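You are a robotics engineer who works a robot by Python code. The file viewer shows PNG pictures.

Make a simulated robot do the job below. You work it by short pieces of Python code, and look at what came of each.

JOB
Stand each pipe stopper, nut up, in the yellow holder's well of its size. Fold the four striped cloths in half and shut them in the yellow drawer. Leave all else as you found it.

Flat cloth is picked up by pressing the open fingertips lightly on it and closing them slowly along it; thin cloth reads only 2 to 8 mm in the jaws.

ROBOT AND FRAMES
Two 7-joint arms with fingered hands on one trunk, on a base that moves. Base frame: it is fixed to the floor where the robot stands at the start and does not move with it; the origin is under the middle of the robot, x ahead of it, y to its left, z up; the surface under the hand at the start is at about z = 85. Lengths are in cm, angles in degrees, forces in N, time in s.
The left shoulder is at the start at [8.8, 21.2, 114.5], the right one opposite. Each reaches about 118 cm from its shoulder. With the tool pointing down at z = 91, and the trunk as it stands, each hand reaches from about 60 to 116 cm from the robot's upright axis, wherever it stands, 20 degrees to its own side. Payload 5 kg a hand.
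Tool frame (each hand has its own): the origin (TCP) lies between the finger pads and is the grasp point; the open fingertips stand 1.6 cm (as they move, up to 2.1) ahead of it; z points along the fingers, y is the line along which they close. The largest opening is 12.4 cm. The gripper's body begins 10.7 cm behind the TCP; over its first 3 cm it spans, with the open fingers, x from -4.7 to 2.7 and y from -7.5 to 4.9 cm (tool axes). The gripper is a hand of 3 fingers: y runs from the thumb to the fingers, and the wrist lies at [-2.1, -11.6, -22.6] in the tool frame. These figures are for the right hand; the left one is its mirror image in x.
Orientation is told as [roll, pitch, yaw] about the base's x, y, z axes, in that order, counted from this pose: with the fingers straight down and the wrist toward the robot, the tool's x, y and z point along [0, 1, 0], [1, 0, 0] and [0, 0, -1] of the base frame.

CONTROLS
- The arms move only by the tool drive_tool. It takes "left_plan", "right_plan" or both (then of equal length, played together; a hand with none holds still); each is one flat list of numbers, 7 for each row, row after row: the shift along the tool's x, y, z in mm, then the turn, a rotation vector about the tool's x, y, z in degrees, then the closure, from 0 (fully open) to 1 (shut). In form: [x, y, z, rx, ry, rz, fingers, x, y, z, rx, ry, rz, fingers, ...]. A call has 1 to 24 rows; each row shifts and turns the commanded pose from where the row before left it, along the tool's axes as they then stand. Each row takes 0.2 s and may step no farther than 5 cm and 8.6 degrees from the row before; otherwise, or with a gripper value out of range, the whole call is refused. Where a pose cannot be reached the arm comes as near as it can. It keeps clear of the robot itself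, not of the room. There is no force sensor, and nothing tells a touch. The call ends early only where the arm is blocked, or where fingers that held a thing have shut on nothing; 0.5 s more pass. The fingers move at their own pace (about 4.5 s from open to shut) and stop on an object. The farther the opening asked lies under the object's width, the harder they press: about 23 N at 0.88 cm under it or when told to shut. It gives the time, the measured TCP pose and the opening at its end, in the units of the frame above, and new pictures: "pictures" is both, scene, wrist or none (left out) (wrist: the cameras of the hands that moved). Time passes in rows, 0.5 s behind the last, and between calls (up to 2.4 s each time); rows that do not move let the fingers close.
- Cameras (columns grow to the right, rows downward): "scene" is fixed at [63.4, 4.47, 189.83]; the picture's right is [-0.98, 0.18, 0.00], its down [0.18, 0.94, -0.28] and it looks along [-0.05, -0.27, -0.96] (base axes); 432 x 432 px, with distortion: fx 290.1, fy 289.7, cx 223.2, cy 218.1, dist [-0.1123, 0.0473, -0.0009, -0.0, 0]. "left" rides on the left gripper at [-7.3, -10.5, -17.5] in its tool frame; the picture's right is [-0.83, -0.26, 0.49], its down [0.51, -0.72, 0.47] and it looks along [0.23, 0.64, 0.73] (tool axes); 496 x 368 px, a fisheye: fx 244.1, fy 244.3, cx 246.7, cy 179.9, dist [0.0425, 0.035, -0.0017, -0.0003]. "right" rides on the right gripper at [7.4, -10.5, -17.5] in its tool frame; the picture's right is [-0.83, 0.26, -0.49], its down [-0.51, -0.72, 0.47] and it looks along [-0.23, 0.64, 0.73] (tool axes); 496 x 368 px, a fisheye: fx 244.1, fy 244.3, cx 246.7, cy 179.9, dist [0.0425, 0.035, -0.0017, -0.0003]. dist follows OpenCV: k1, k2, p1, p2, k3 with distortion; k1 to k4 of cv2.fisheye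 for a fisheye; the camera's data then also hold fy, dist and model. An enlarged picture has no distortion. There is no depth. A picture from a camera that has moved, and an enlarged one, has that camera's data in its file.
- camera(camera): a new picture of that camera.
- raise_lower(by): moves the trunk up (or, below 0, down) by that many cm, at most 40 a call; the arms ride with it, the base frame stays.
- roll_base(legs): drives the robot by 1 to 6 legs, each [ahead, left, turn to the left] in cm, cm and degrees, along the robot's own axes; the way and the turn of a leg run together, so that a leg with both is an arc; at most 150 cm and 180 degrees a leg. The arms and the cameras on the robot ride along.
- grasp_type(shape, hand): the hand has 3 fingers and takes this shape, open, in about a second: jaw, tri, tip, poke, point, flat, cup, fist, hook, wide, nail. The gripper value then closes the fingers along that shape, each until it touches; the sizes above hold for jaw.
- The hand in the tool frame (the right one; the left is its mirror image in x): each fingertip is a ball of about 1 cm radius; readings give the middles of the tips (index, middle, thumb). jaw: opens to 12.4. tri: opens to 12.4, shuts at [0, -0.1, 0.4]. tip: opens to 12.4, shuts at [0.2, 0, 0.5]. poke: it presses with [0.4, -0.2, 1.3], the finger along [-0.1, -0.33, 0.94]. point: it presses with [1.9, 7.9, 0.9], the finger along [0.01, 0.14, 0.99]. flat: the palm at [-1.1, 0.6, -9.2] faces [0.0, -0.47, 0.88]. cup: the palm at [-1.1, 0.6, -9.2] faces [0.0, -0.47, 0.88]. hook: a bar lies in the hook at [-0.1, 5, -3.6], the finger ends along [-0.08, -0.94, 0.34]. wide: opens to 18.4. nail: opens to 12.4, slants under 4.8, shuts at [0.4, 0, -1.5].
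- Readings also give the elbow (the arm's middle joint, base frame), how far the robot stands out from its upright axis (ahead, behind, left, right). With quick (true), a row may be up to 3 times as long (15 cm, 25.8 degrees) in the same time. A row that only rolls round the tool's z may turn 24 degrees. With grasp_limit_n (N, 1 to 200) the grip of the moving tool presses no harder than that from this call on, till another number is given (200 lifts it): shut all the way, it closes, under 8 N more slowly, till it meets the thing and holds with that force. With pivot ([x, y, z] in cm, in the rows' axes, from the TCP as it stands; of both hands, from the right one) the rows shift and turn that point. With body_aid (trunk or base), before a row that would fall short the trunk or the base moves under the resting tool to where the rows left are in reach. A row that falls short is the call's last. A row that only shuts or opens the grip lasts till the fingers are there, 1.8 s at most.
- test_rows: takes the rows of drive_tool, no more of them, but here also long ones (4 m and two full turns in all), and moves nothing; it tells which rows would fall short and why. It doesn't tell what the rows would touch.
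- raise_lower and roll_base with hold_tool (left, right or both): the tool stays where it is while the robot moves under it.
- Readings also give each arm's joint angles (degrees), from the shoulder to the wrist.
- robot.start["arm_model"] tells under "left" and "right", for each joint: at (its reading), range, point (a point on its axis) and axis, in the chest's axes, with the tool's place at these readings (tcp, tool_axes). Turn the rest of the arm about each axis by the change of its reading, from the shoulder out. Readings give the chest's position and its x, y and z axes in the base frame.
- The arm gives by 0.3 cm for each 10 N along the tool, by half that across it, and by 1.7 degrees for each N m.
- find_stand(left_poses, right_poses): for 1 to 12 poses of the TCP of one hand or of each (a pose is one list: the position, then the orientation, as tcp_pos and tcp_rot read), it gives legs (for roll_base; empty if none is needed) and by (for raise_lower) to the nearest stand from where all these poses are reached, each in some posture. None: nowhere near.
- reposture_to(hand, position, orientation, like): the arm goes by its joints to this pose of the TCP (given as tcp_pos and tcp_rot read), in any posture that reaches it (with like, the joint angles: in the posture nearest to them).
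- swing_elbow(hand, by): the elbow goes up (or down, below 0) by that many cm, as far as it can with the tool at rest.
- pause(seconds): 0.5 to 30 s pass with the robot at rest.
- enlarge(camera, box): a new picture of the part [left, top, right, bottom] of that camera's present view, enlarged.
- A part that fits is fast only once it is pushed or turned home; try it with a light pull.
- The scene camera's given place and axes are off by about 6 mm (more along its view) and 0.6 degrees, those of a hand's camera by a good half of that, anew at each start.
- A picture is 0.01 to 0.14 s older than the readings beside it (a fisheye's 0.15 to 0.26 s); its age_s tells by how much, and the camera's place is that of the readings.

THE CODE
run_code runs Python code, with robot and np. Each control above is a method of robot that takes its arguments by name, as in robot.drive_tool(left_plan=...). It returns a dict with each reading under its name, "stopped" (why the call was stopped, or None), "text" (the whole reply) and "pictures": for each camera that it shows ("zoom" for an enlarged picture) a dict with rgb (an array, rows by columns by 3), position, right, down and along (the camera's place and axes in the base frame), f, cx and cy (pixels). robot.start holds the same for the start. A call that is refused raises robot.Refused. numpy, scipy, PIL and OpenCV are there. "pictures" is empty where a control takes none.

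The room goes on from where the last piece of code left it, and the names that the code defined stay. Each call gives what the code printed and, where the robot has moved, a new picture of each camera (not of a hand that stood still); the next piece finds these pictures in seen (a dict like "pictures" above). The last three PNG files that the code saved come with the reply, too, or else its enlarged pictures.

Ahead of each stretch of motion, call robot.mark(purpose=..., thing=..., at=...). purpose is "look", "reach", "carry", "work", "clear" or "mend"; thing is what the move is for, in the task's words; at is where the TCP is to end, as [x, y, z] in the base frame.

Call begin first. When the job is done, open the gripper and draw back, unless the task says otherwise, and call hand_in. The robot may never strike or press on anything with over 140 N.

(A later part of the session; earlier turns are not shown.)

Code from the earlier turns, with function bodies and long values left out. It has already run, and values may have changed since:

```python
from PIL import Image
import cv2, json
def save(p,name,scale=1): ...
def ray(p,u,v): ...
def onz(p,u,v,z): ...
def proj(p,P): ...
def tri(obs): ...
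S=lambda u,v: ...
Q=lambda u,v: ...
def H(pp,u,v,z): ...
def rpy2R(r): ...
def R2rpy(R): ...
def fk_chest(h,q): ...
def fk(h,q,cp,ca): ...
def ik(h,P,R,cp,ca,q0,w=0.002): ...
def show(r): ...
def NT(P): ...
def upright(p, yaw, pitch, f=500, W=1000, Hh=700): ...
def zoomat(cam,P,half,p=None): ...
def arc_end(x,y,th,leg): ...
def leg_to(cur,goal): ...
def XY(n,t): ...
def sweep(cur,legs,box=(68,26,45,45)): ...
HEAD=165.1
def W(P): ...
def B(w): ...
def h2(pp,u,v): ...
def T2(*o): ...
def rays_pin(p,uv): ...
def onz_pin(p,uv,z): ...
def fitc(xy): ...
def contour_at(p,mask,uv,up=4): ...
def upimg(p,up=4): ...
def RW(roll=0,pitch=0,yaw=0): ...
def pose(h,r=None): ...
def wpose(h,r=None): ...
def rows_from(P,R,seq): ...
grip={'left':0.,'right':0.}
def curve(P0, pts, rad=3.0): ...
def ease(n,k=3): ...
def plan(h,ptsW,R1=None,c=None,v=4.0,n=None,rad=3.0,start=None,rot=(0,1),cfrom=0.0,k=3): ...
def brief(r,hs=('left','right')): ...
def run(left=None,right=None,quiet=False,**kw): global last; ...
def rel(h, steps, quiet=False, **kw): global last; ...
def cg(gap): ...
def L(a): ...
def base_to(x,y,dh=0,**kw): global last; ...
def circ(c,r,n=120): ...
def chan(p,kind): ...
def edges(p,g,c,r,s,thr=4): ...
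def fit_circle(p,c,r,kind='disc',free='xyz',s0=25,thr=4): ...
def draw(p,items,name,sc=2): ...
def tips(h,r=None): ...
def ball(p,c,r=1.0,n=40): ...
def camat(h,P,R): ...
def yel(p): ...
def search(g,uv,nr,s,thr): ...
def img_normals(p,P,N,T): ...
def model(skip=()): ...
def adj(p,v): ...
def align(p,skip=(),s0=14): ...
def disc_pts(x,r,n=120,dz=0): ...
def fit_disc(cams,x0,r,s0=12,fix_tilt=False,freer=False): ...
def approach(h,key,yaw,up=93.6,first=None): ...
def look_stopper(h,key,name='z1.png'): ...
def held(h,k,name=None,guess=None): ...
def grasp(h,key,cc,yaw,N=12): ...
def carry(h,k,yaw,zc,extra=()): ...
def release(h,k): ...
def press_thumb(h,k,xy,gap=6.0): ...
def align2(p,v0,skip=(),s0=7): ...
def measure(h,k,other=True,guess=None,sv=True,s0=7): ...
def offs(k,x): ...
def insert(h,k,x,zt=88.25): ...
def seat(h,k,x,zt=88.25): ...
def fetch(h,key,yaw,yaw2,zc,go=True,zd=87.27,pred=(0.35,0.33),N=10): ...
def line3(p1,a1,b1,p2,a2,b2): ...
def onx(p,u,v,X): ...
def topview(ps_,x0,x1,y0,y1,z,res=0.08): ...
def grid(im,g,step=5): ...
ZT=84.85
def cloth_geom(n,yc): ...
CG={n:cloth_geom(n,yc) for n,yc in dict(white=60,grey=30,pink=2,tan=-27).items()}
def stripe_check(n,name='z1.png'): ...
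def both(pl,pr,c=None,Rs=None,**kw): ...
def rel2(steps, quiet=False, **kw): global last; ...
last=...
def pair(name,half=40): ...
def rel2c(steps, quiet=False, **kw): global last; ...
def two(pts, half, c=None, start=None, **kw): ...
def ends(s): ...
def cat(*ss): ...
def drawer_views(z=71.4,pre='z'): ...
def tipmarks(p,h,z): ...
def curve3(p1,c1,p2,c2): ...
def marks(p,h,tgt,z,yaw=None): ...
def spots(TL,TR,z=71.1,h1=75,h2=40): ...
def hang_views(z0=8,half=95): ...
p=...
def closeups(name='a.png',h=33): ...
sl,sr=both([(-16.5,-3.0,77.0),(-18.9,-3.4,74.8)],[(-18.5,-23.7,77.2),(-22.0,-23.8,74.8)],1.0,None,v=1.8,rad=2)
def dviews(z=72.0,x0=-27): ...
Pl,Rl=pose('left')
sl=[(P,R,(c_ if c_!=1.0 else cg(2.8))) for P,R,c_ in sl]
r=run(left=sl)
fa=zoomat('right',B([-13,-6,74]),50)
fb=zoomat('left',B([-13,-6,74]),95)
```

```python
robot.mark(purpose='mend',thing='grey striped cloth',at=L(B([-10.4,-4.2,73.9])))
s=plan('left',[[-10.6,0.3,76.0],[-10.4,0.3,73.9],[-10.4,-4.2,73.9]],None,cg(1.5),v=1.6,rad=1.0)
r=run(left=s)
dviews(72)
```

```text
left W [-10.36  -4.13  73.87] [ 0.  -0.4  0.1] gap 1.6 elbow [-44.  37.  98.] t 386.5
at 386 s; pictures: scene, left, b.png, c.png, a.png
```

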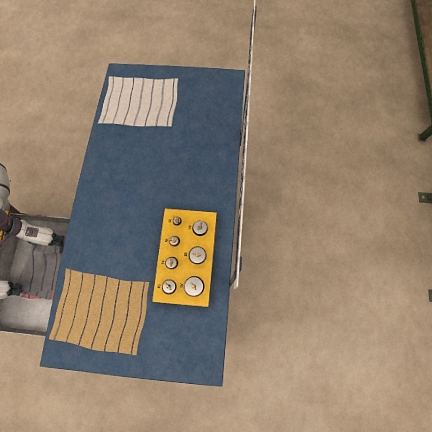

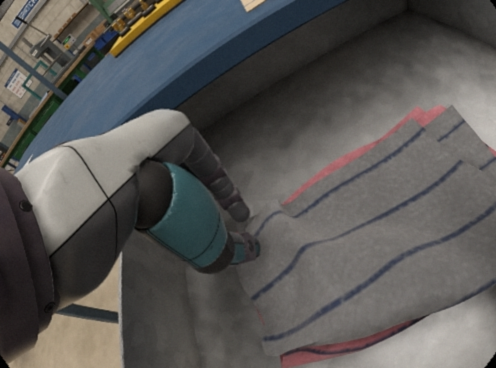

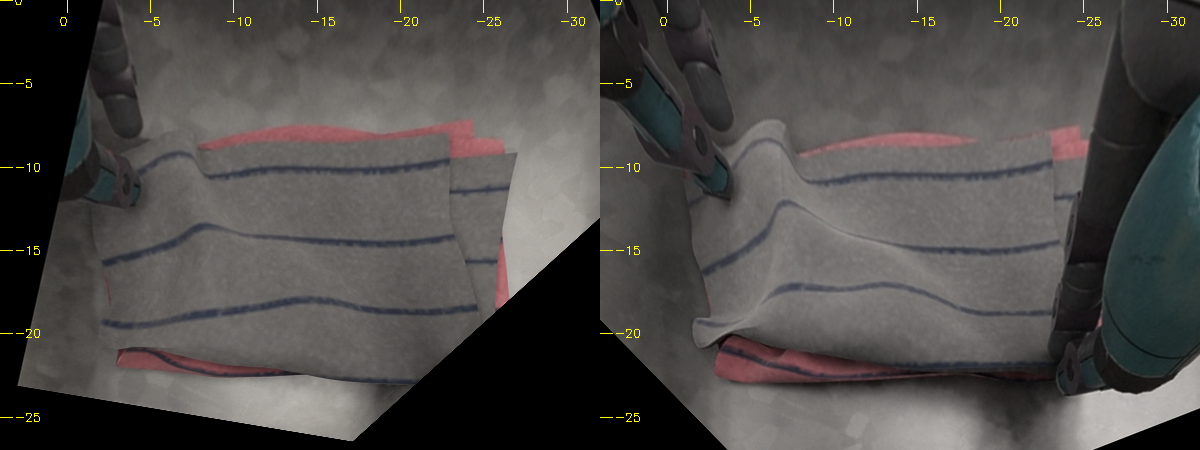

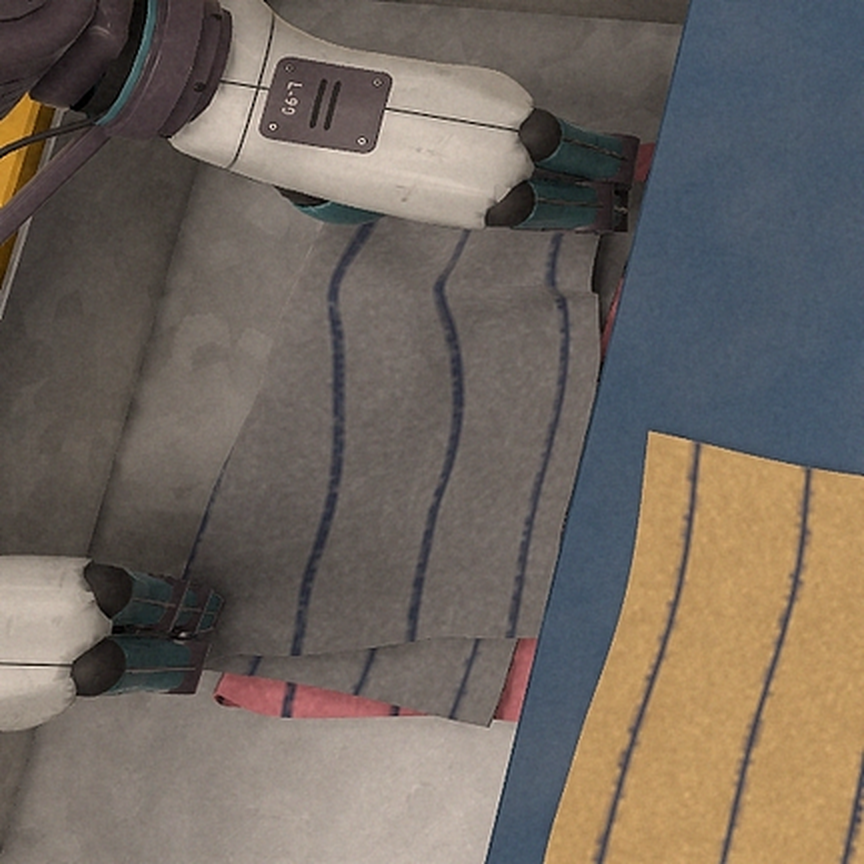

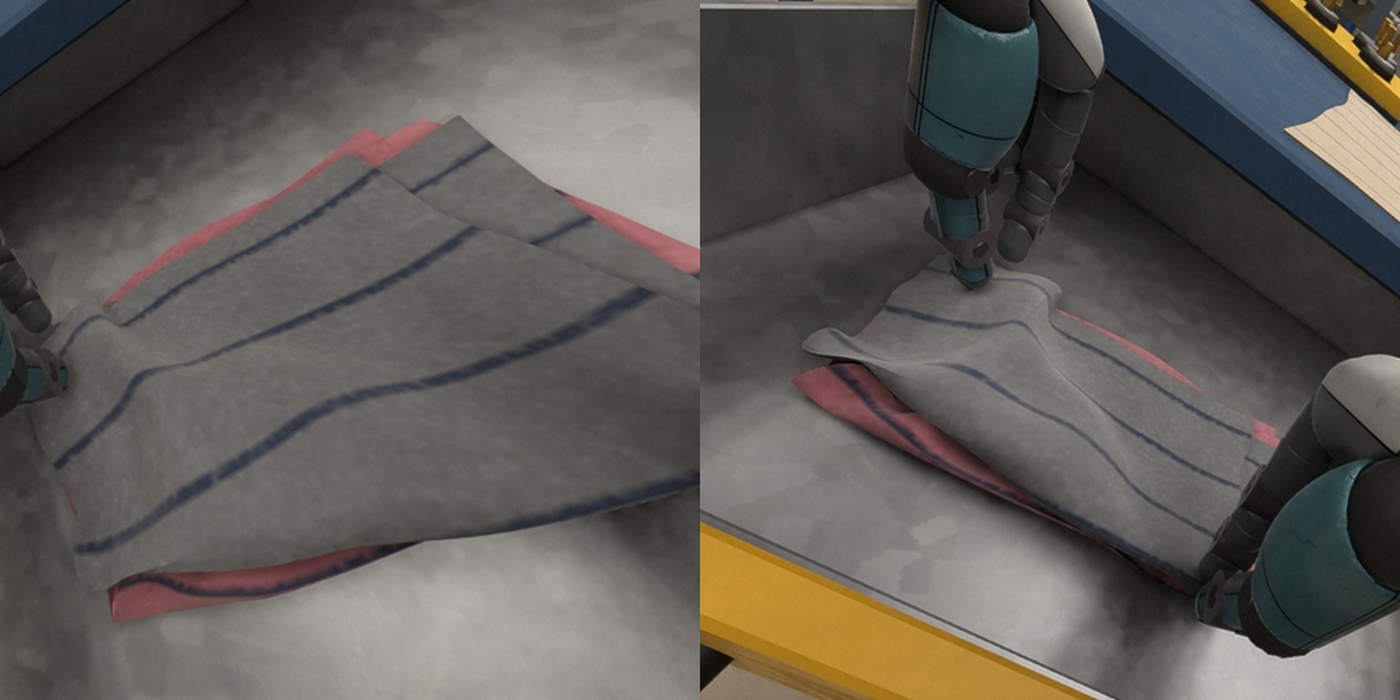

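```python
print(W(tips('left')),W(tips('right')))
R25=RW(0,-0.4,25)
sr=plan('right',[[-21.8,-23.8,78.5],[-12,-20,77.5],[-11.8,-19.8,73.6]],R25,cg(2.0),v=3)
sl=[(B([-10.4,-4.0,72.6]),pose('left')[1],cg(1.5))]*len(sr)
t=robot.test_rows(left_plan=[float(x) for x in rows_from(*pose('left'),sl).ravel()],right_plan=[float(x) for x in rows_from(*pose('right'),sr).ravel()])
print(t['text'])
p=zoomat('left',pose('right')[0],45); save(p,'a.png',2)
```

```text
[[ -8.56  -4.37  73.37]
 [-10.77  -2.77  79.58]
 [-12.18  -4.11  73.5 ]] [[-21.63 -23.32  74.31]
 [-22.28 -25.26  81.87]
 [-23.14 -23.9   74.36]]
every row is in reach
left fingertips at the last pose, as now bent (base frame): [[126.7, -29.4, 72.1], [128.5, -31.4, 78.3], [130.2, -30.5, 72.2]]
right fingertips at the last pose, as now bent (base frame): [[133.6, -15.7, 73.1], [133.9, -13.8, 80.7], [135.0, -14.9, 73.2]]
Traceback (most recent call last):
  File "code159", line 7, in <module>
    p=zoomat('left',pose('right')[0],45); save(p,'a.png',2)
  File "code15", line 17, in zoomat
    return robot.enlarge(camera=cam,box=[int(round(x)) for x in b])['pictures']['zoom']
           ~~~~~~~~~~~~~^^^^^^^^^^^^^^^^^^^^^^^^^^^^^^^^^^^^^^^^^^^
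Refused: 511 is not a number from 0 to 496
at 386 s; pictures: scene
```

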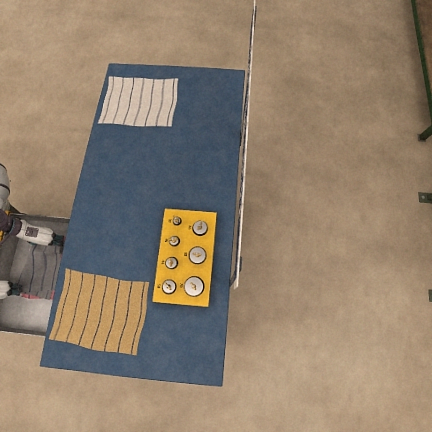

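```python
robot.mark(purpose='mend',thing='grey striped cloth',at=L(B([-11.8,-19.8,73.8])))
r=rel2c([((0,0.5,-0.7,cg(1.5)),(0,0,-0.2,cg(3.0))),((0,0,-0.7,cg(1.5)),(0,0,0,cg(3.0))),((0,0,0,cg(1.5)),(0,0,0,cg(3.0))),((0,0,0,cg(1.5)),(0,0,0.3,cg(3.0)))],grasp_limit_n=200)
sr=plan('right',[[-21.9,-23.8,79.0],[-12,-20,78.0],[-11.8,-19.8,73.8]],R25,cg(2.0),v=3,cfrom=0.4,rad=2.5,rot=(0.15,0.75))
r=run(right=sr); brief(r)
print(W(tips('right')))
dviews(72)
```

```text
left W [-10.39  -3.67  72.53] [-0.1 -0.4  0.1] gap 1.65 elbow [-44.  37.  98.] t 387.6
right W [-22.03 -23.83  74.92] [ 1.8 -0.5  0.8] gap 3.08 elbow [-67. -53. 112.] t 387.6
right W [-11.79 -19.76  73.8 ] [ 0.1 -0.4 25.3] gap 2.02 elbow [-57. -49. 111.] t 389.6
left W [-10.35  -3.67  72.5 ] [-0.1 -0.4  0.1] gap 1.29 elbow [-44.  37.  98.] t 389.6
right W [-11.79 -19.76  73.8 ] [ 0.1 -0.4 25.3] gap 2.02 elbow [-57. -49. 111.] t 389.6
[[-10.05 -18.79  73.27]
 [-11.62 -21.12  79.41]
 [-13.67 -20.57  73.48]]
at 390 s; pictures: scene, right, left, b.png, c.png, a.png
```

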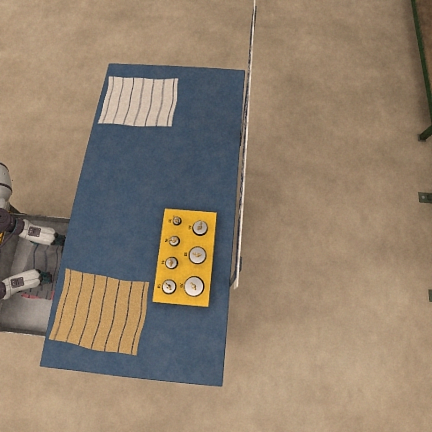

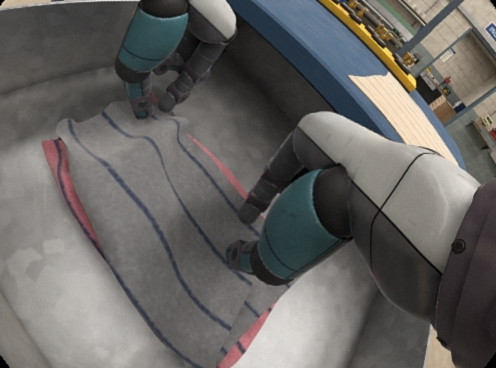

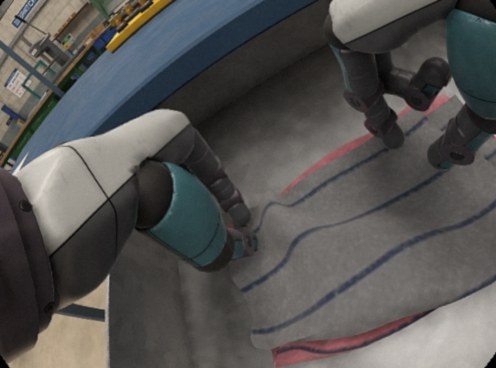

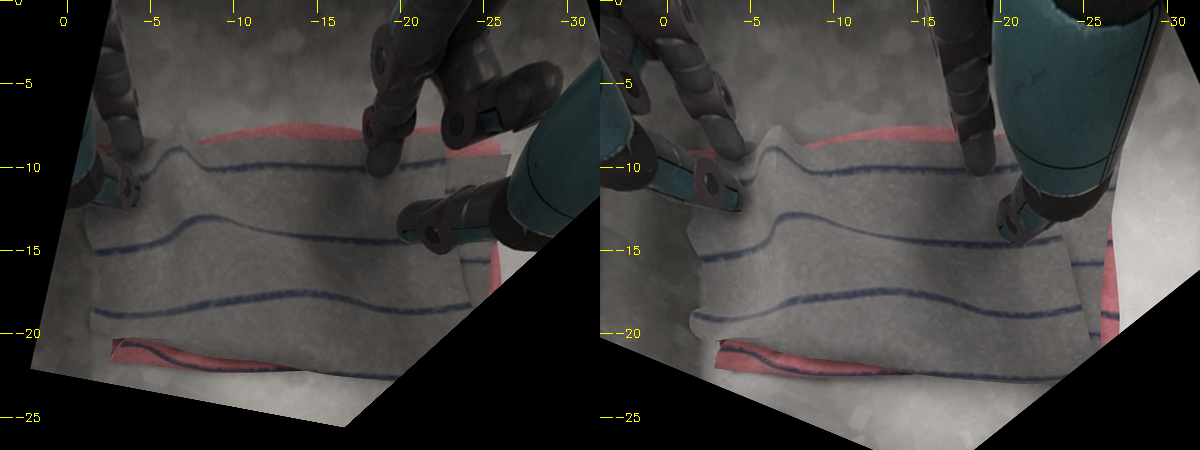

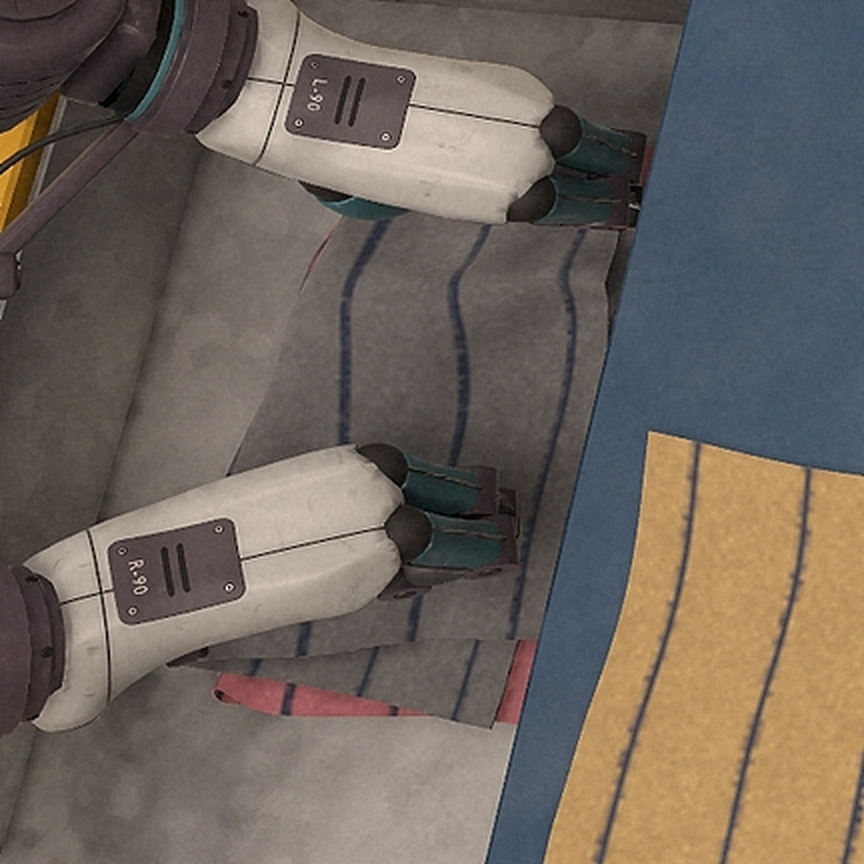

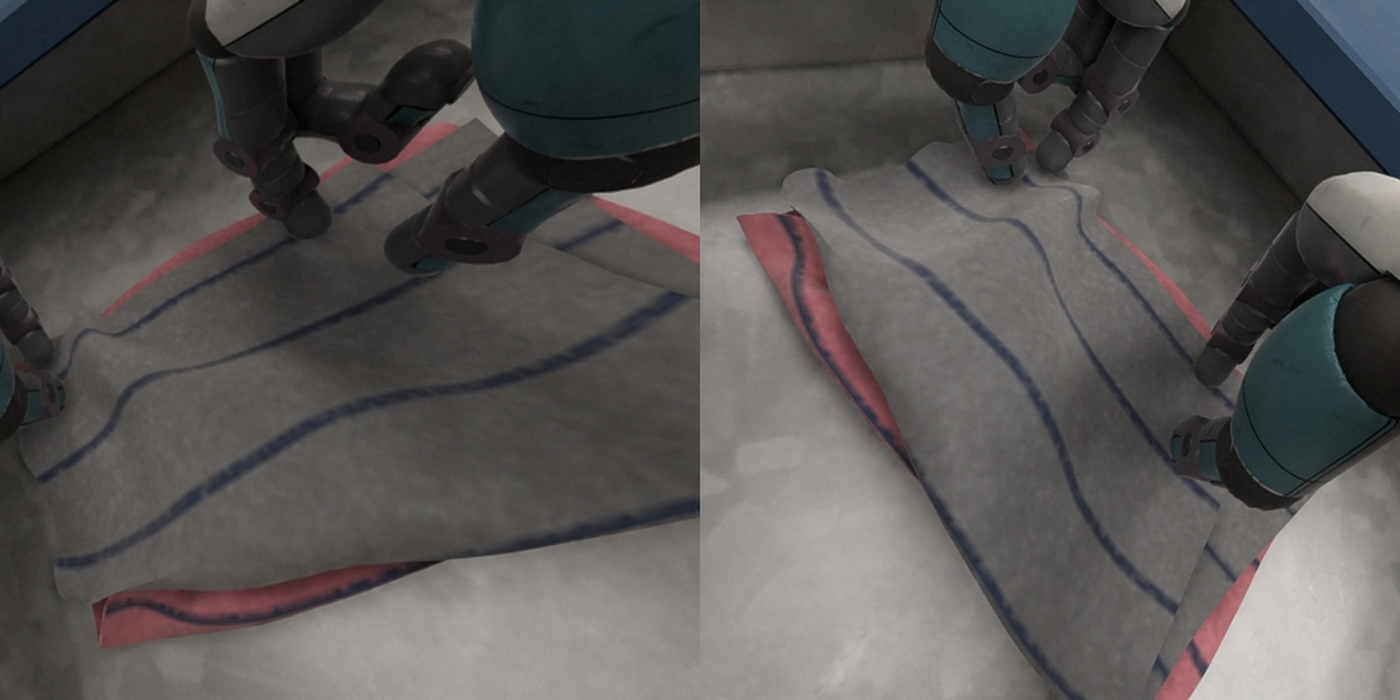

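```python
robot.mark(purpose='mend',thing='grey striped cloth',at=L(B([-11.9,-22.4,72.8])))
cl,cr=grip['left'],grip['right']
r=rel2c([((0,0,-0.15,cl),(0,0,-0.6,cr)),((0,0,-0.1,cl),(0,0,-0.4,cr)),((0,0,0,cl),(0,-0.5,0,cr)),((0,0,0,cl),(-0.05,-0.7,0,cr)),((0,0,0,cl),(-0.05,-0.8,0,cr)),((0,0,0,cl),(0,-0.6,0,cr))])
dviews(72)
```

```text
left W [-10.36  -3.67  72.41] [-0.1 -0.4  0. ] gap 1.32 elbow [-44.  37.  98.] t 391.3
right W [-11.92 -22.31  72.77] [ 0.1 -0.5 25.3] gap 2.04 elbow [-58. -49. 111.] t 391.3
at 391 s; pictures: scene, right, b.png, c.png, a.png
```

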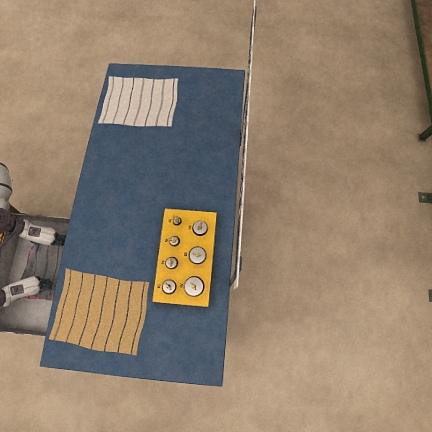

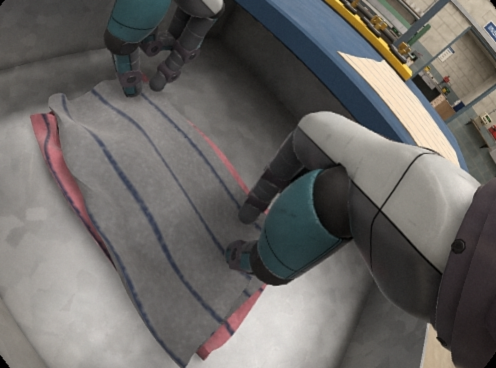

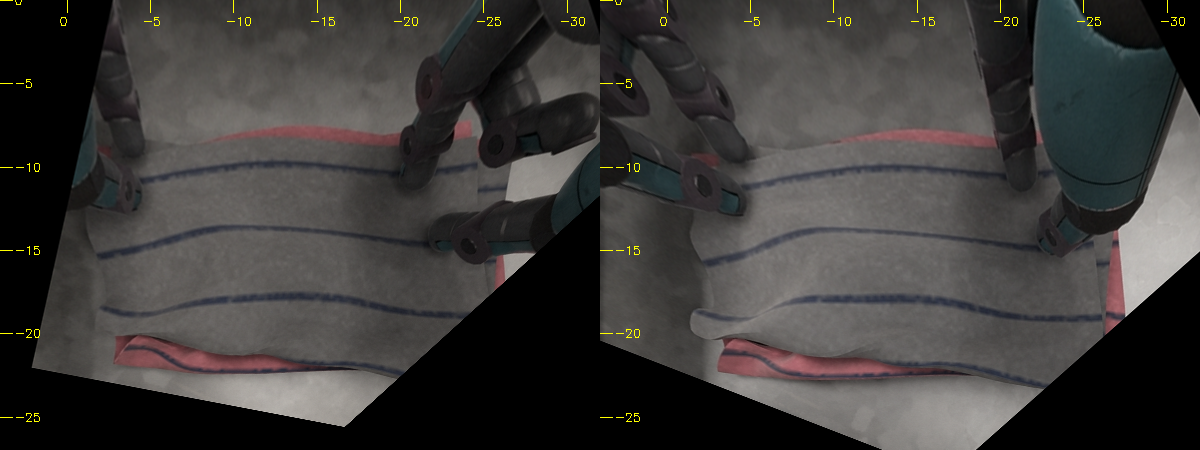

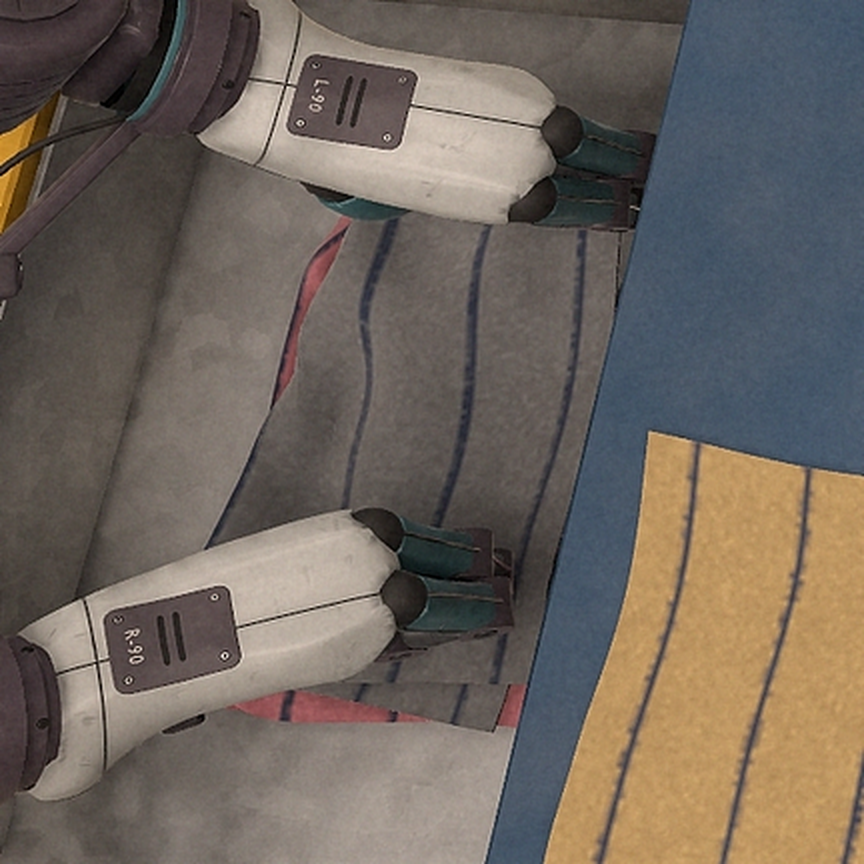

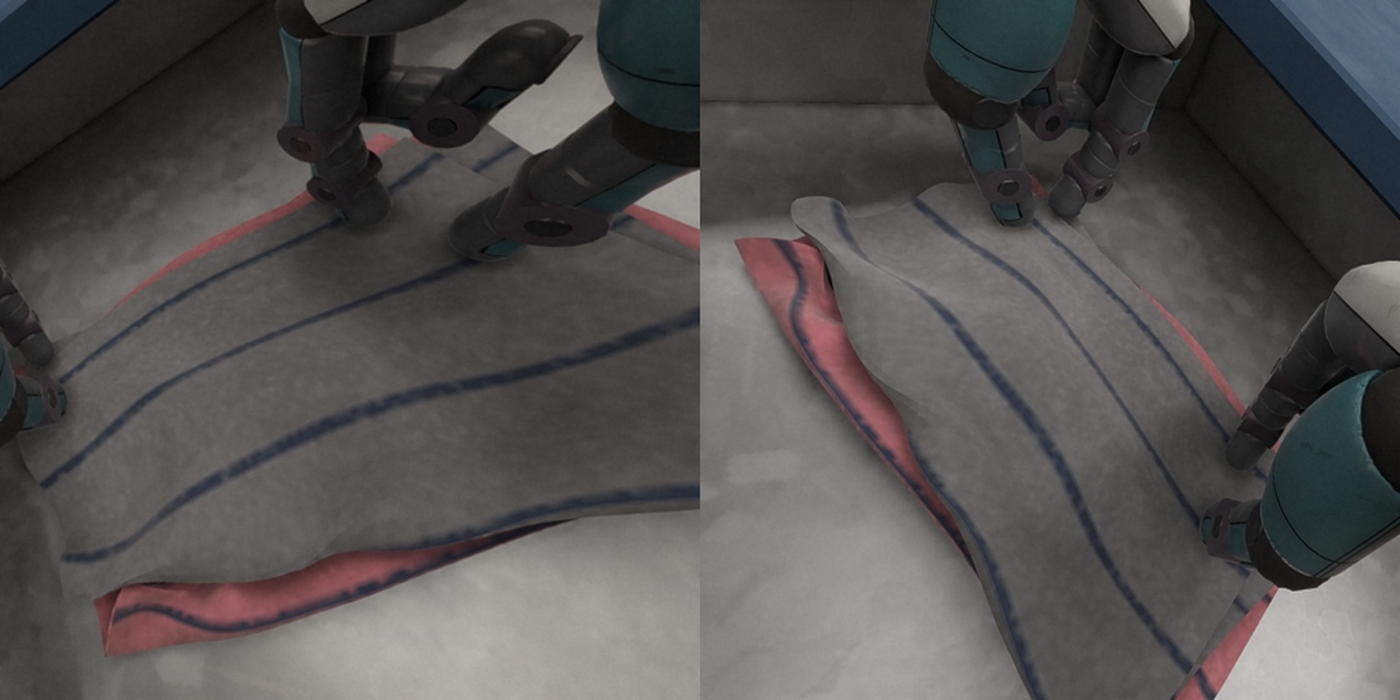

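```python
pt=zoomat('scene',B([17.5,-28,ZT]),58)
im,g=topview(pt,-2,38,-46,-9,ZT,0.04)
im=grid(im,g); 
def px(g,X,Y): return int(round((g[1]-Y)/g[2])),int(round((g[0]-X)/g[2]))
for h in ('left','right'):
    cv2.circle(im,px(g,*CG['tan'][h][:2]),4,(255,0,0),-1)
Image.fromarray(im).save('a.png'); print(CG['tan'],CG['white'])
print(last['robot x, y, heading'],HEAD)
```

```text
{'left': array([ 18.48, -18.25]), 'right': array([ 16.98, -38.7 ])} {'left': array([17.93, 70.2 ]), 'right': array([17.83, 49.7 ])}
[188.44, -60.74, 165.2] 165.1
at 391 s; pictures: a.png
```

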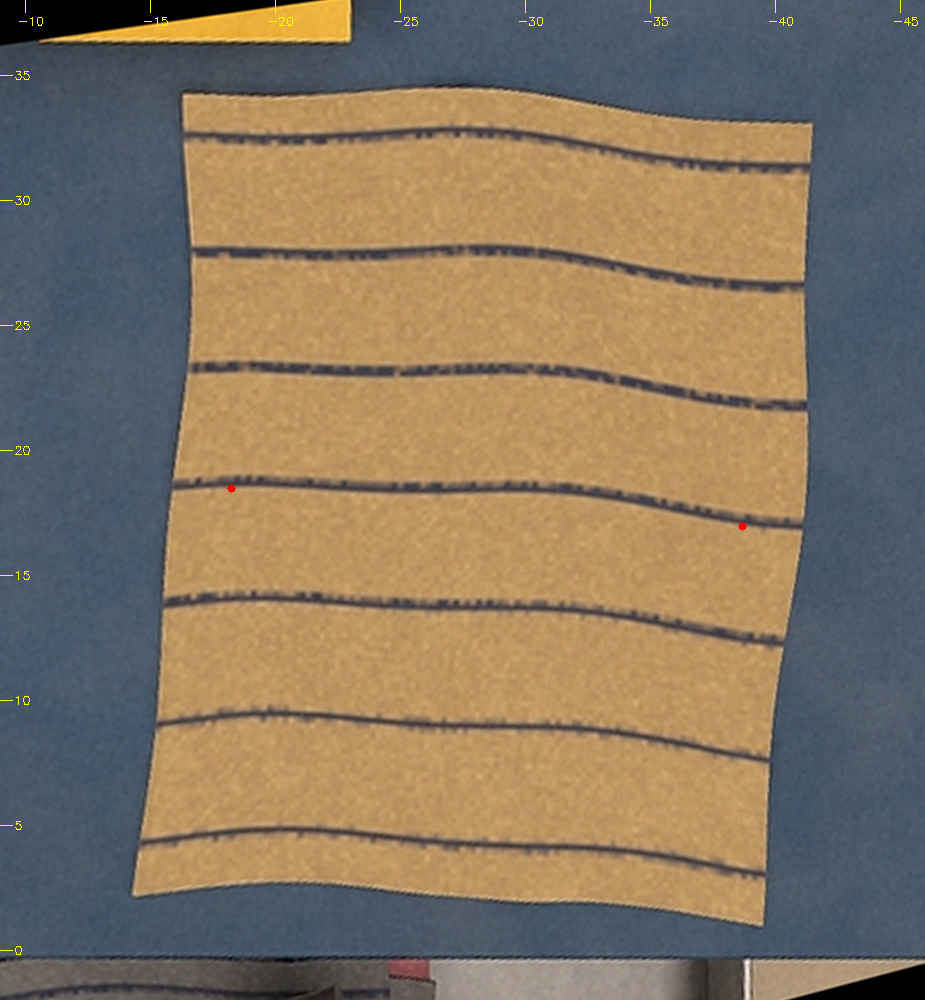

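```python
RL=RW(-2,0,-3.5); RR=RW(2,0,-3.5)
print(wpose('left'))
TL=np.array([18.7,-17.6]); TR=np.array([17.3,-39.1])
def trial(dy):
    # the same hand path, shifted as if the base stood dy farther right
    sl,sr=both([[-10.4,-3.7,84],[-6,-8+dy*.4,94],[TL[0]-3,TL[1]+dy,94],[TL[0],TL[1]+dy,86]],[[-11.9,-22.3,84],[-7,-29+dy*.4,94],[TR[0]-3,TR[1]+dy,94],[TR[0],TR[1]+dy,86.3]],cg(3.3),{'left':RL,'right':RR},v=4.6,rad=5)
    t=robot.test_rows(left_plan=[float(x) for x in rows_from(*pose('left'),sl).ravel()],right_plan=[float(x) for x in rows_from(*pose('right'),sr).ravel()])
    print(dy,len(sl),t['text'][:600])
for dy in (0,15,25): trial(dy)
```

```text
(array([-10.36,  -3.67,  72.41]), array([-0.1, -0.4,  0. ]))
0 14 left hand would fall short: row 12, 13, 14 (row 12: joint 2 at its end (1 is at the shoulder); short by 2.4 cm and 0.0 degrees; the last pose is in reach with the trunk moved by -10.0 cm; with body_aid the robot looks for a place from which the rows are in reach)
left fingertips at the last pose, as now bent (base frame): [[102.4, -8.6, 85.3], [103.7, -10.9, 91.5], [105.1, -9.8, 85.5]]
right fingertips at the last pose, as now bent (base frame): [[108.7, 11.6, 85.8], [111.5, 12.4, 91.9], [112.6, 10.4, 86.0]]
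15 14 every row is in reach
left fingertips at the last pose, as now bent (base frame): [[98.5, -23.1, 85.3], [99.9, -25.4, 91.6], [101.3, -24.3, 85.5]]
right fingertips at the last pose, as now bent (base frame): [[104.8, -2.9, 85.8], [107.6, -2.1, 91.9], [108.7, -4.1, 86.0]]
25 14 every row is in reach
left fingertips at the last pose, as now bent (base frame): [[96.0, -32.8, 85.4], [97.3, -35.1, 91.7], [98.7, -34.0, 85.6]]
right fingertips at the last pose, as now bent (base frame): [[102.2, -12.6, 85.7], [105.0, -11.7, 91.9], [106.0, -13.8, 85.9]]
at 391 s; pictures: scene
```

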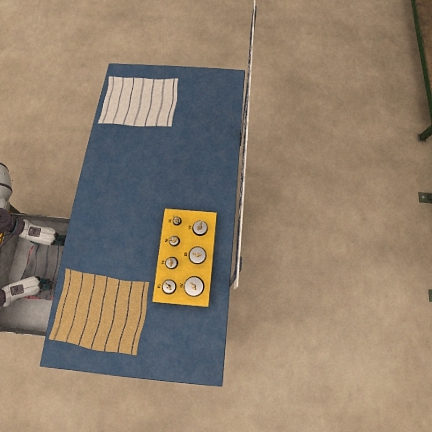

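```python
print({k:v for k,v in last.items() if 'stand' in k or 'out' in k})
ps=robot.start['pictures']
ims=[]
for cam in ('left','right'):
    p=ps[cam]; im=cv2.resize(p['rgb'],None,fx=2,fy=2,interpolation=cv2.INTER_CUBIC).copy()
    for y in range(-20,100,10):
        for X in (-45,-76,-107):
            for z in (0,):
                u,v=proj(p,B([X,y,z]))[0]
                if abs(u)<2000 and abs(v)<2000: cv2.circle(im,(int(u*2),int(v*2)),3,(255,0,0) if y<60 else (0,255,0),-1)
    ims.append(im)
Image.fromarray(np.hstack(ims)).save('b.png')
pt=zoomat('scene',B([17.5,60,ZT]),52)
im,g=topview(pt,-2,38,42,78,ZT,0.04)
im=grid(im,g)
for h in ('left','right'):
    cv2.circle(im,px(g,*CG['white'][h][:2]),4,(255,0,0),-1)
Image.fromarray(im).save('a.png')
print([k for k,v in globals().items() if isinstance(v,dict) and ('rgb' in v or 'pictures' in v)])
```

```text
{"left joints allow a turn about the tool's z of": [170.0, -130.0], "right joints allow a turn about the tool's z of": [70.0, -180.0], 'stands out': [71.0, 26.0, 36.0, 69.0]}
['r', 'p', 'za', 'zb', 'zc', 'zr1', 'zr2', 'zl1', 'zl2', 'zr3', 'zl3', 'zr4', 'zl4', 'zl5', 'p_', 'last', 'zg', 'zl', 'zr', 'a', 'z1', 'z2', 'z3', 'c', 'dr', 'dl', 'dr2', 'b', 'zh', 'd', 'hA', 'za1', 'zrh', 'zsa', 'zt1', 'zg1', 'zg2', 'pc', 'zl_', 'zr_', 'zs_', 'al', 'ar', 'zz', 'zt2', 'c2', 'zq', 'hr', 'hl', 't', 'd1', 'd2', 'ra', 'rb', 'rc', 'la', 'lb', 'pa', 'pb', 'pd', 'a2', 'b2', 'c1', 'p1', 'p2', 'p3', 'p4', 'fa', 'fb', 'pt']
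at 391 s; pictures: b.png, a.png
```

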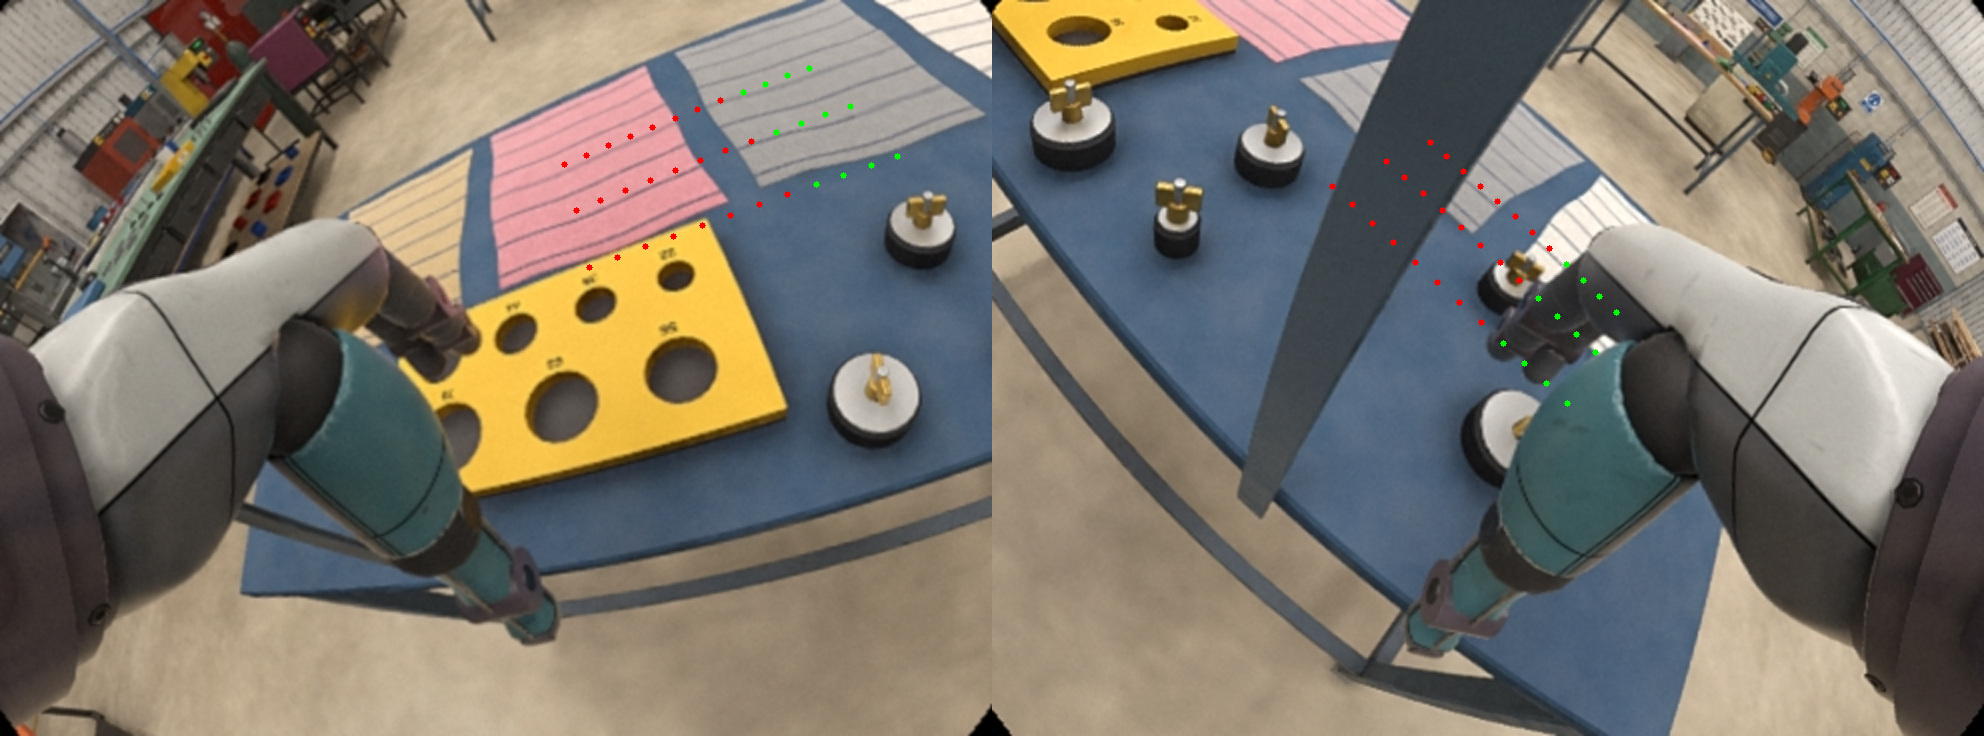

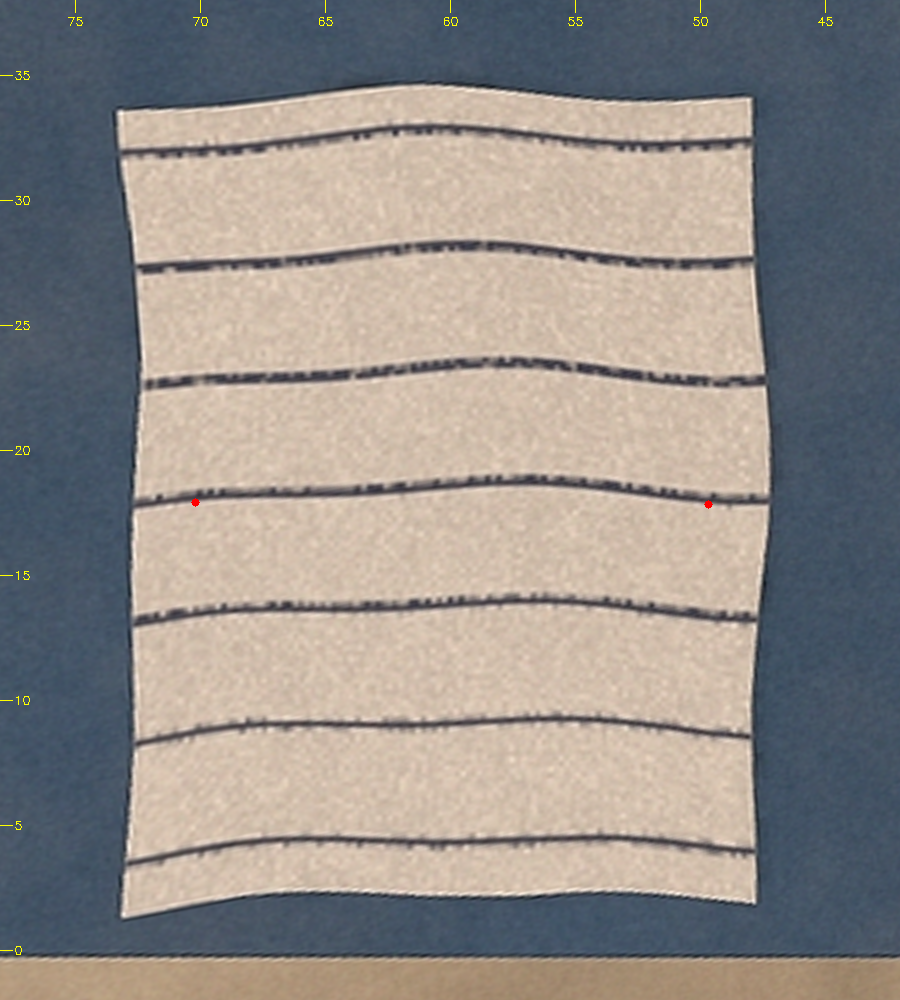

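```python
RL=RW(-2,0,0); RR=RW(2,0,0)
TL=np.array([18.05,70.95]); TR=np.array([18.15,49.25])
DY=32.0
robot.mark(purpose='clear',thing='grey striped cloth',at=L(B([-10.4,-3.7,80])))
sl,sr=both([[-10.4,-3.7,80]],[[-11.9,-22.3,80]],cg(2.2),None,v=3.5,k=2)
r=run(left=sl,right=sr)
pb,pa,c=dviews(72)
```

```text
left W [-10.47  -3.71  79.79] [ 0.3 -0.5  0. ] gap 2.32 elbow [-42.  38. 100.] t 392.6
right W [-11.91 -22.33  79.97] [ 0.  -0.5 25.2] gap 2.02 elbow [-58. -51. 115.] t 392.6
at 393 s; pictures: scene, right, left, b.png, c.png, a.png
```

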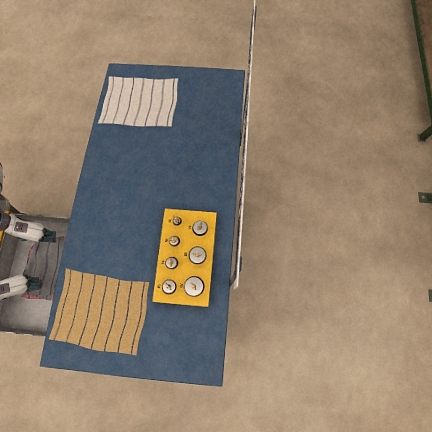

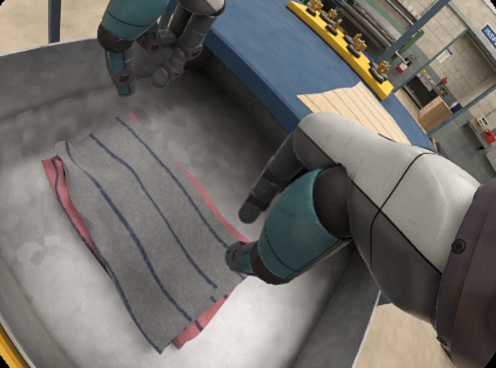

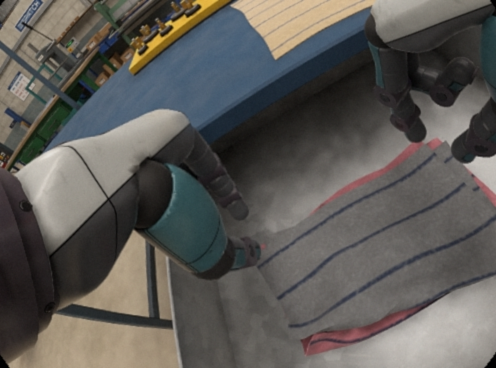

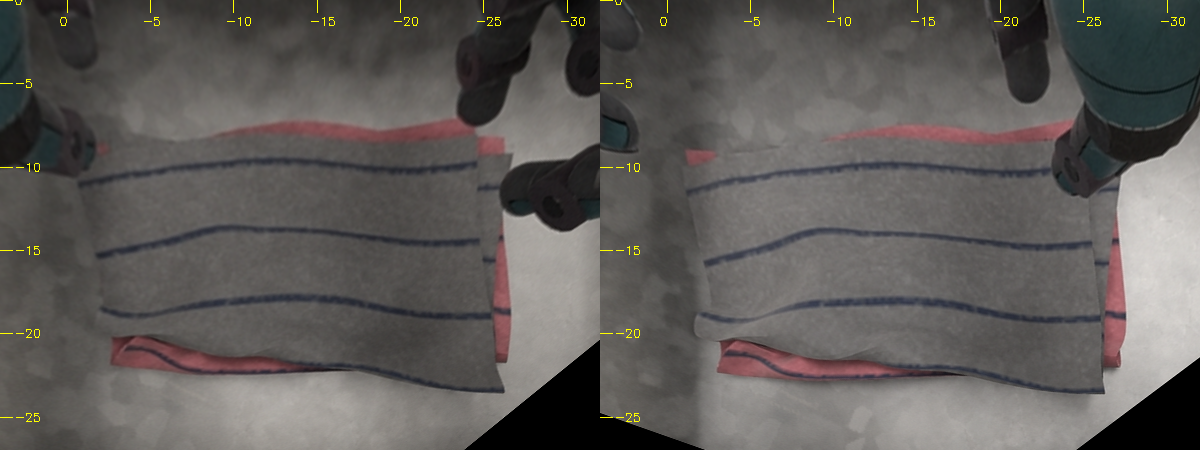

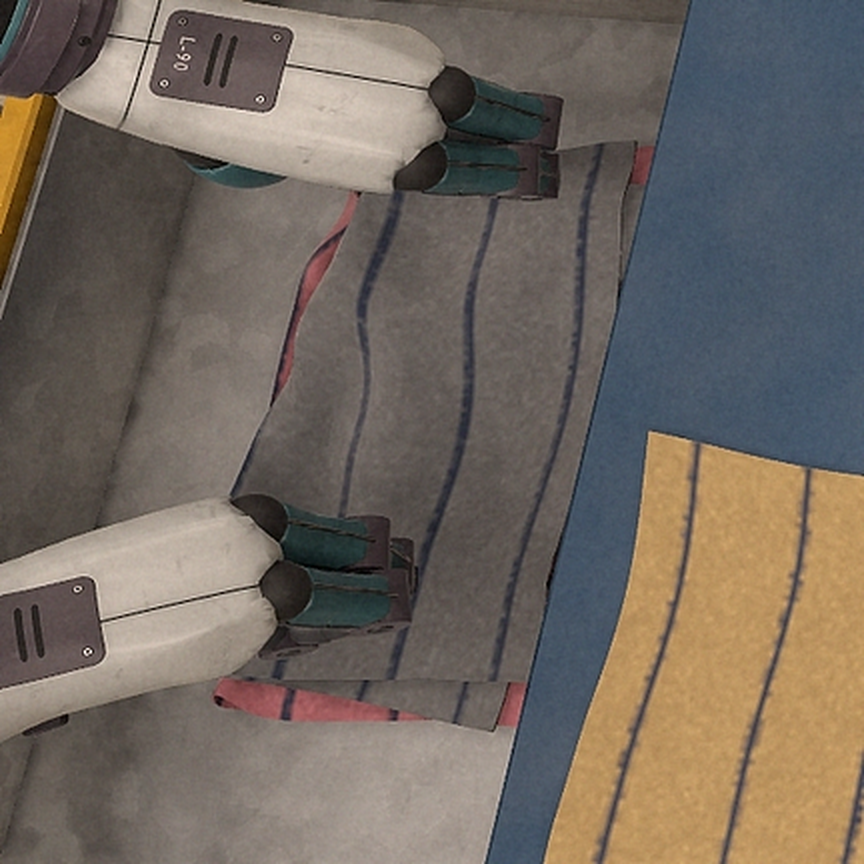

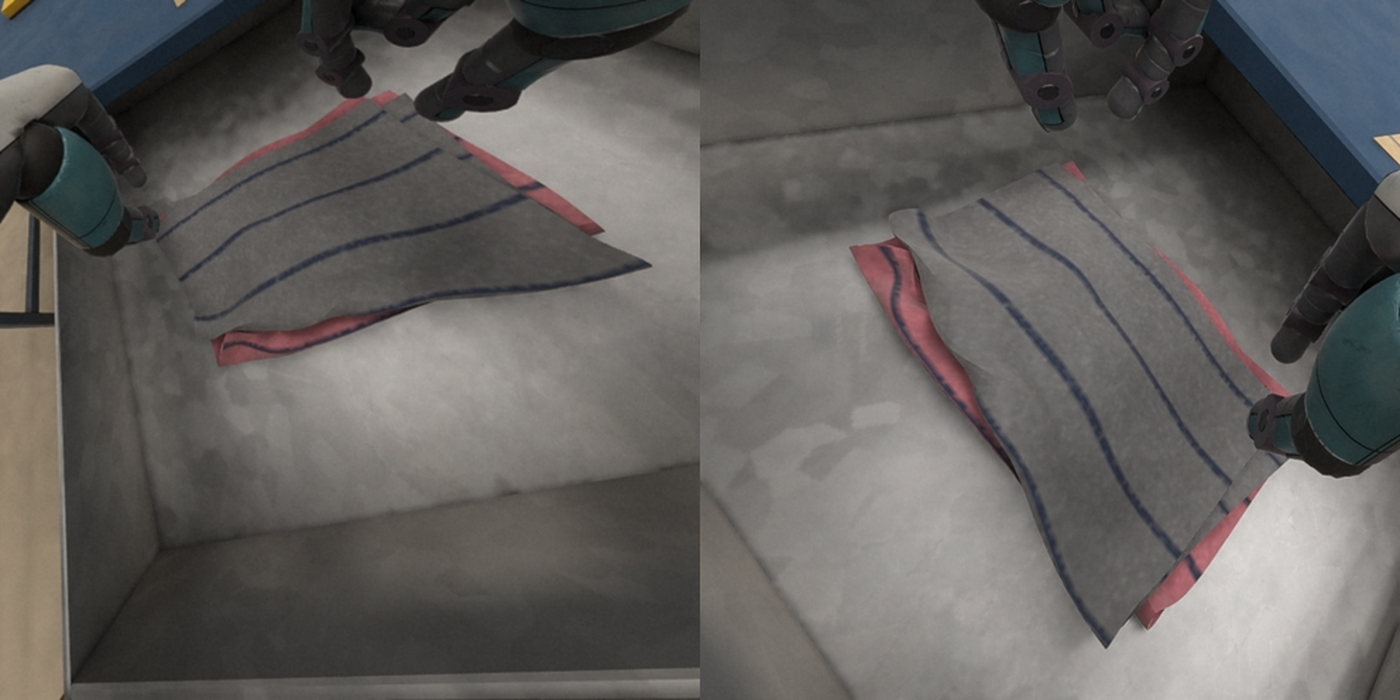

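```python
robot.mark(purpose='reach',thing='white striped cloth',at=L(B([TL[0],TL[1],86])))
sl,sr=both([[-10.0,-2,91.5],[TL[0]-2,TL[1]-DY,92]],[[-11.0,-22.5,91.5],[TR[0]-2,TR[1]-DY,92]],cg(3.3),{'left':RL,'right':RR},v=4.8,rad=6)
t=robot.test_rows(left_plan=[float(x) for x in rows_from(*pose('left'),sl).ravel()],right_plan=[float(x) for x in rows_from(*pose('right'),sr).ravel()])
print(len(sl),t['text'][:300])
if t['text'].startswith('every'):
    r=run(left=sl,right=sr)
    if not r['stopped']:
        r=base_to(-76.3,10.25+DY); brief(r)
```

```text
15 every row is in reach
left fingertips at the last pose, as now bent (base frame): [[89.9, -64.1, 91.4], [91.8, -66.3, 97.6], [93.9, -65.3, 91.6]]
right fingertips at the last pose, as now bent (base frame): [[95.0, -43.3, 91.5], [97.9, -42.3, 97.6], [99.2, -44.2, 91.5]]
left W [16.05 39.01 91.89] [-2.3  0.1  0. ] gap 3.22 elbow [-38.  55. 113.] t 396.1
right W [16.26 17.24 91.98] [ 2.   0.5 -0.3] gap 3.08 elbow [-31. -12. 114.] t 396.1
base [-76.39  41.79   0.  ] 165.0 None
left W [16.16 70.43 91.9 ] [-2.2  0.   0. ] gap 3.22 elbow [-38.  86. 113.] t 399.9
right W [16.34 48.64 91.93] [ 2.   0.3 -0.2] gap 3.08 elbow [-31.  19. 114.] t 399.9
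at 400 s; pictures: scene, right, left
```

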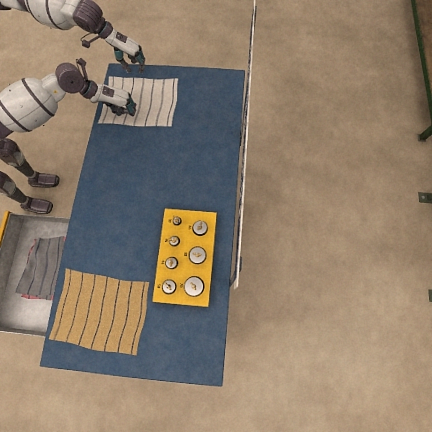

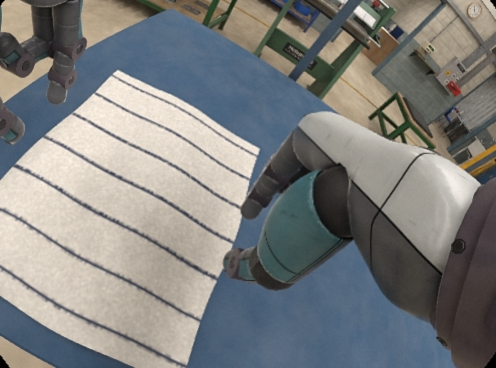

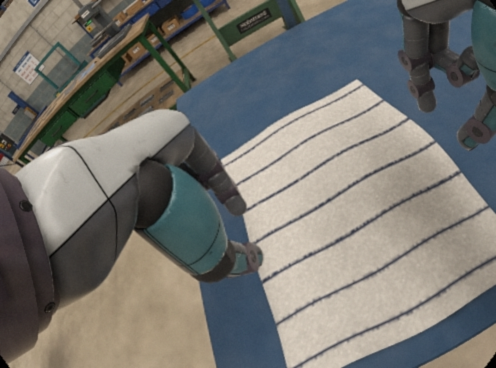

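```python
a=zoomat('left',B([18,62,ZT]),150); b=zoomat('right',B([18,58,ZT]),150)
ims=[]
for p in (a,b):
    im,g=topview(p,0,36,44,76,ZT,0.045); im=grid(im,g)
    for T in (TL,TR): cv2.circle(im,px(g,*T),3,(255,0,0),-1)
    ims.append(im)
Image.fromarray(np.hstack(ims)).save('c.png')
print(W(tips('left')),W(tips('right')))
_=spots(TL,TR,ZT)
```

```text
[[18.77 70.3  91.4 ]
 [15.82 71.94 97.53]
 [13.48 70.4  91.5 ]] [[18.98 48.72 91.41]
 [15.97 47.16 97.5 ]
 [13.5  48.68 91.53]]
at 400 s; pictures: c.png, a.png, b.png
```

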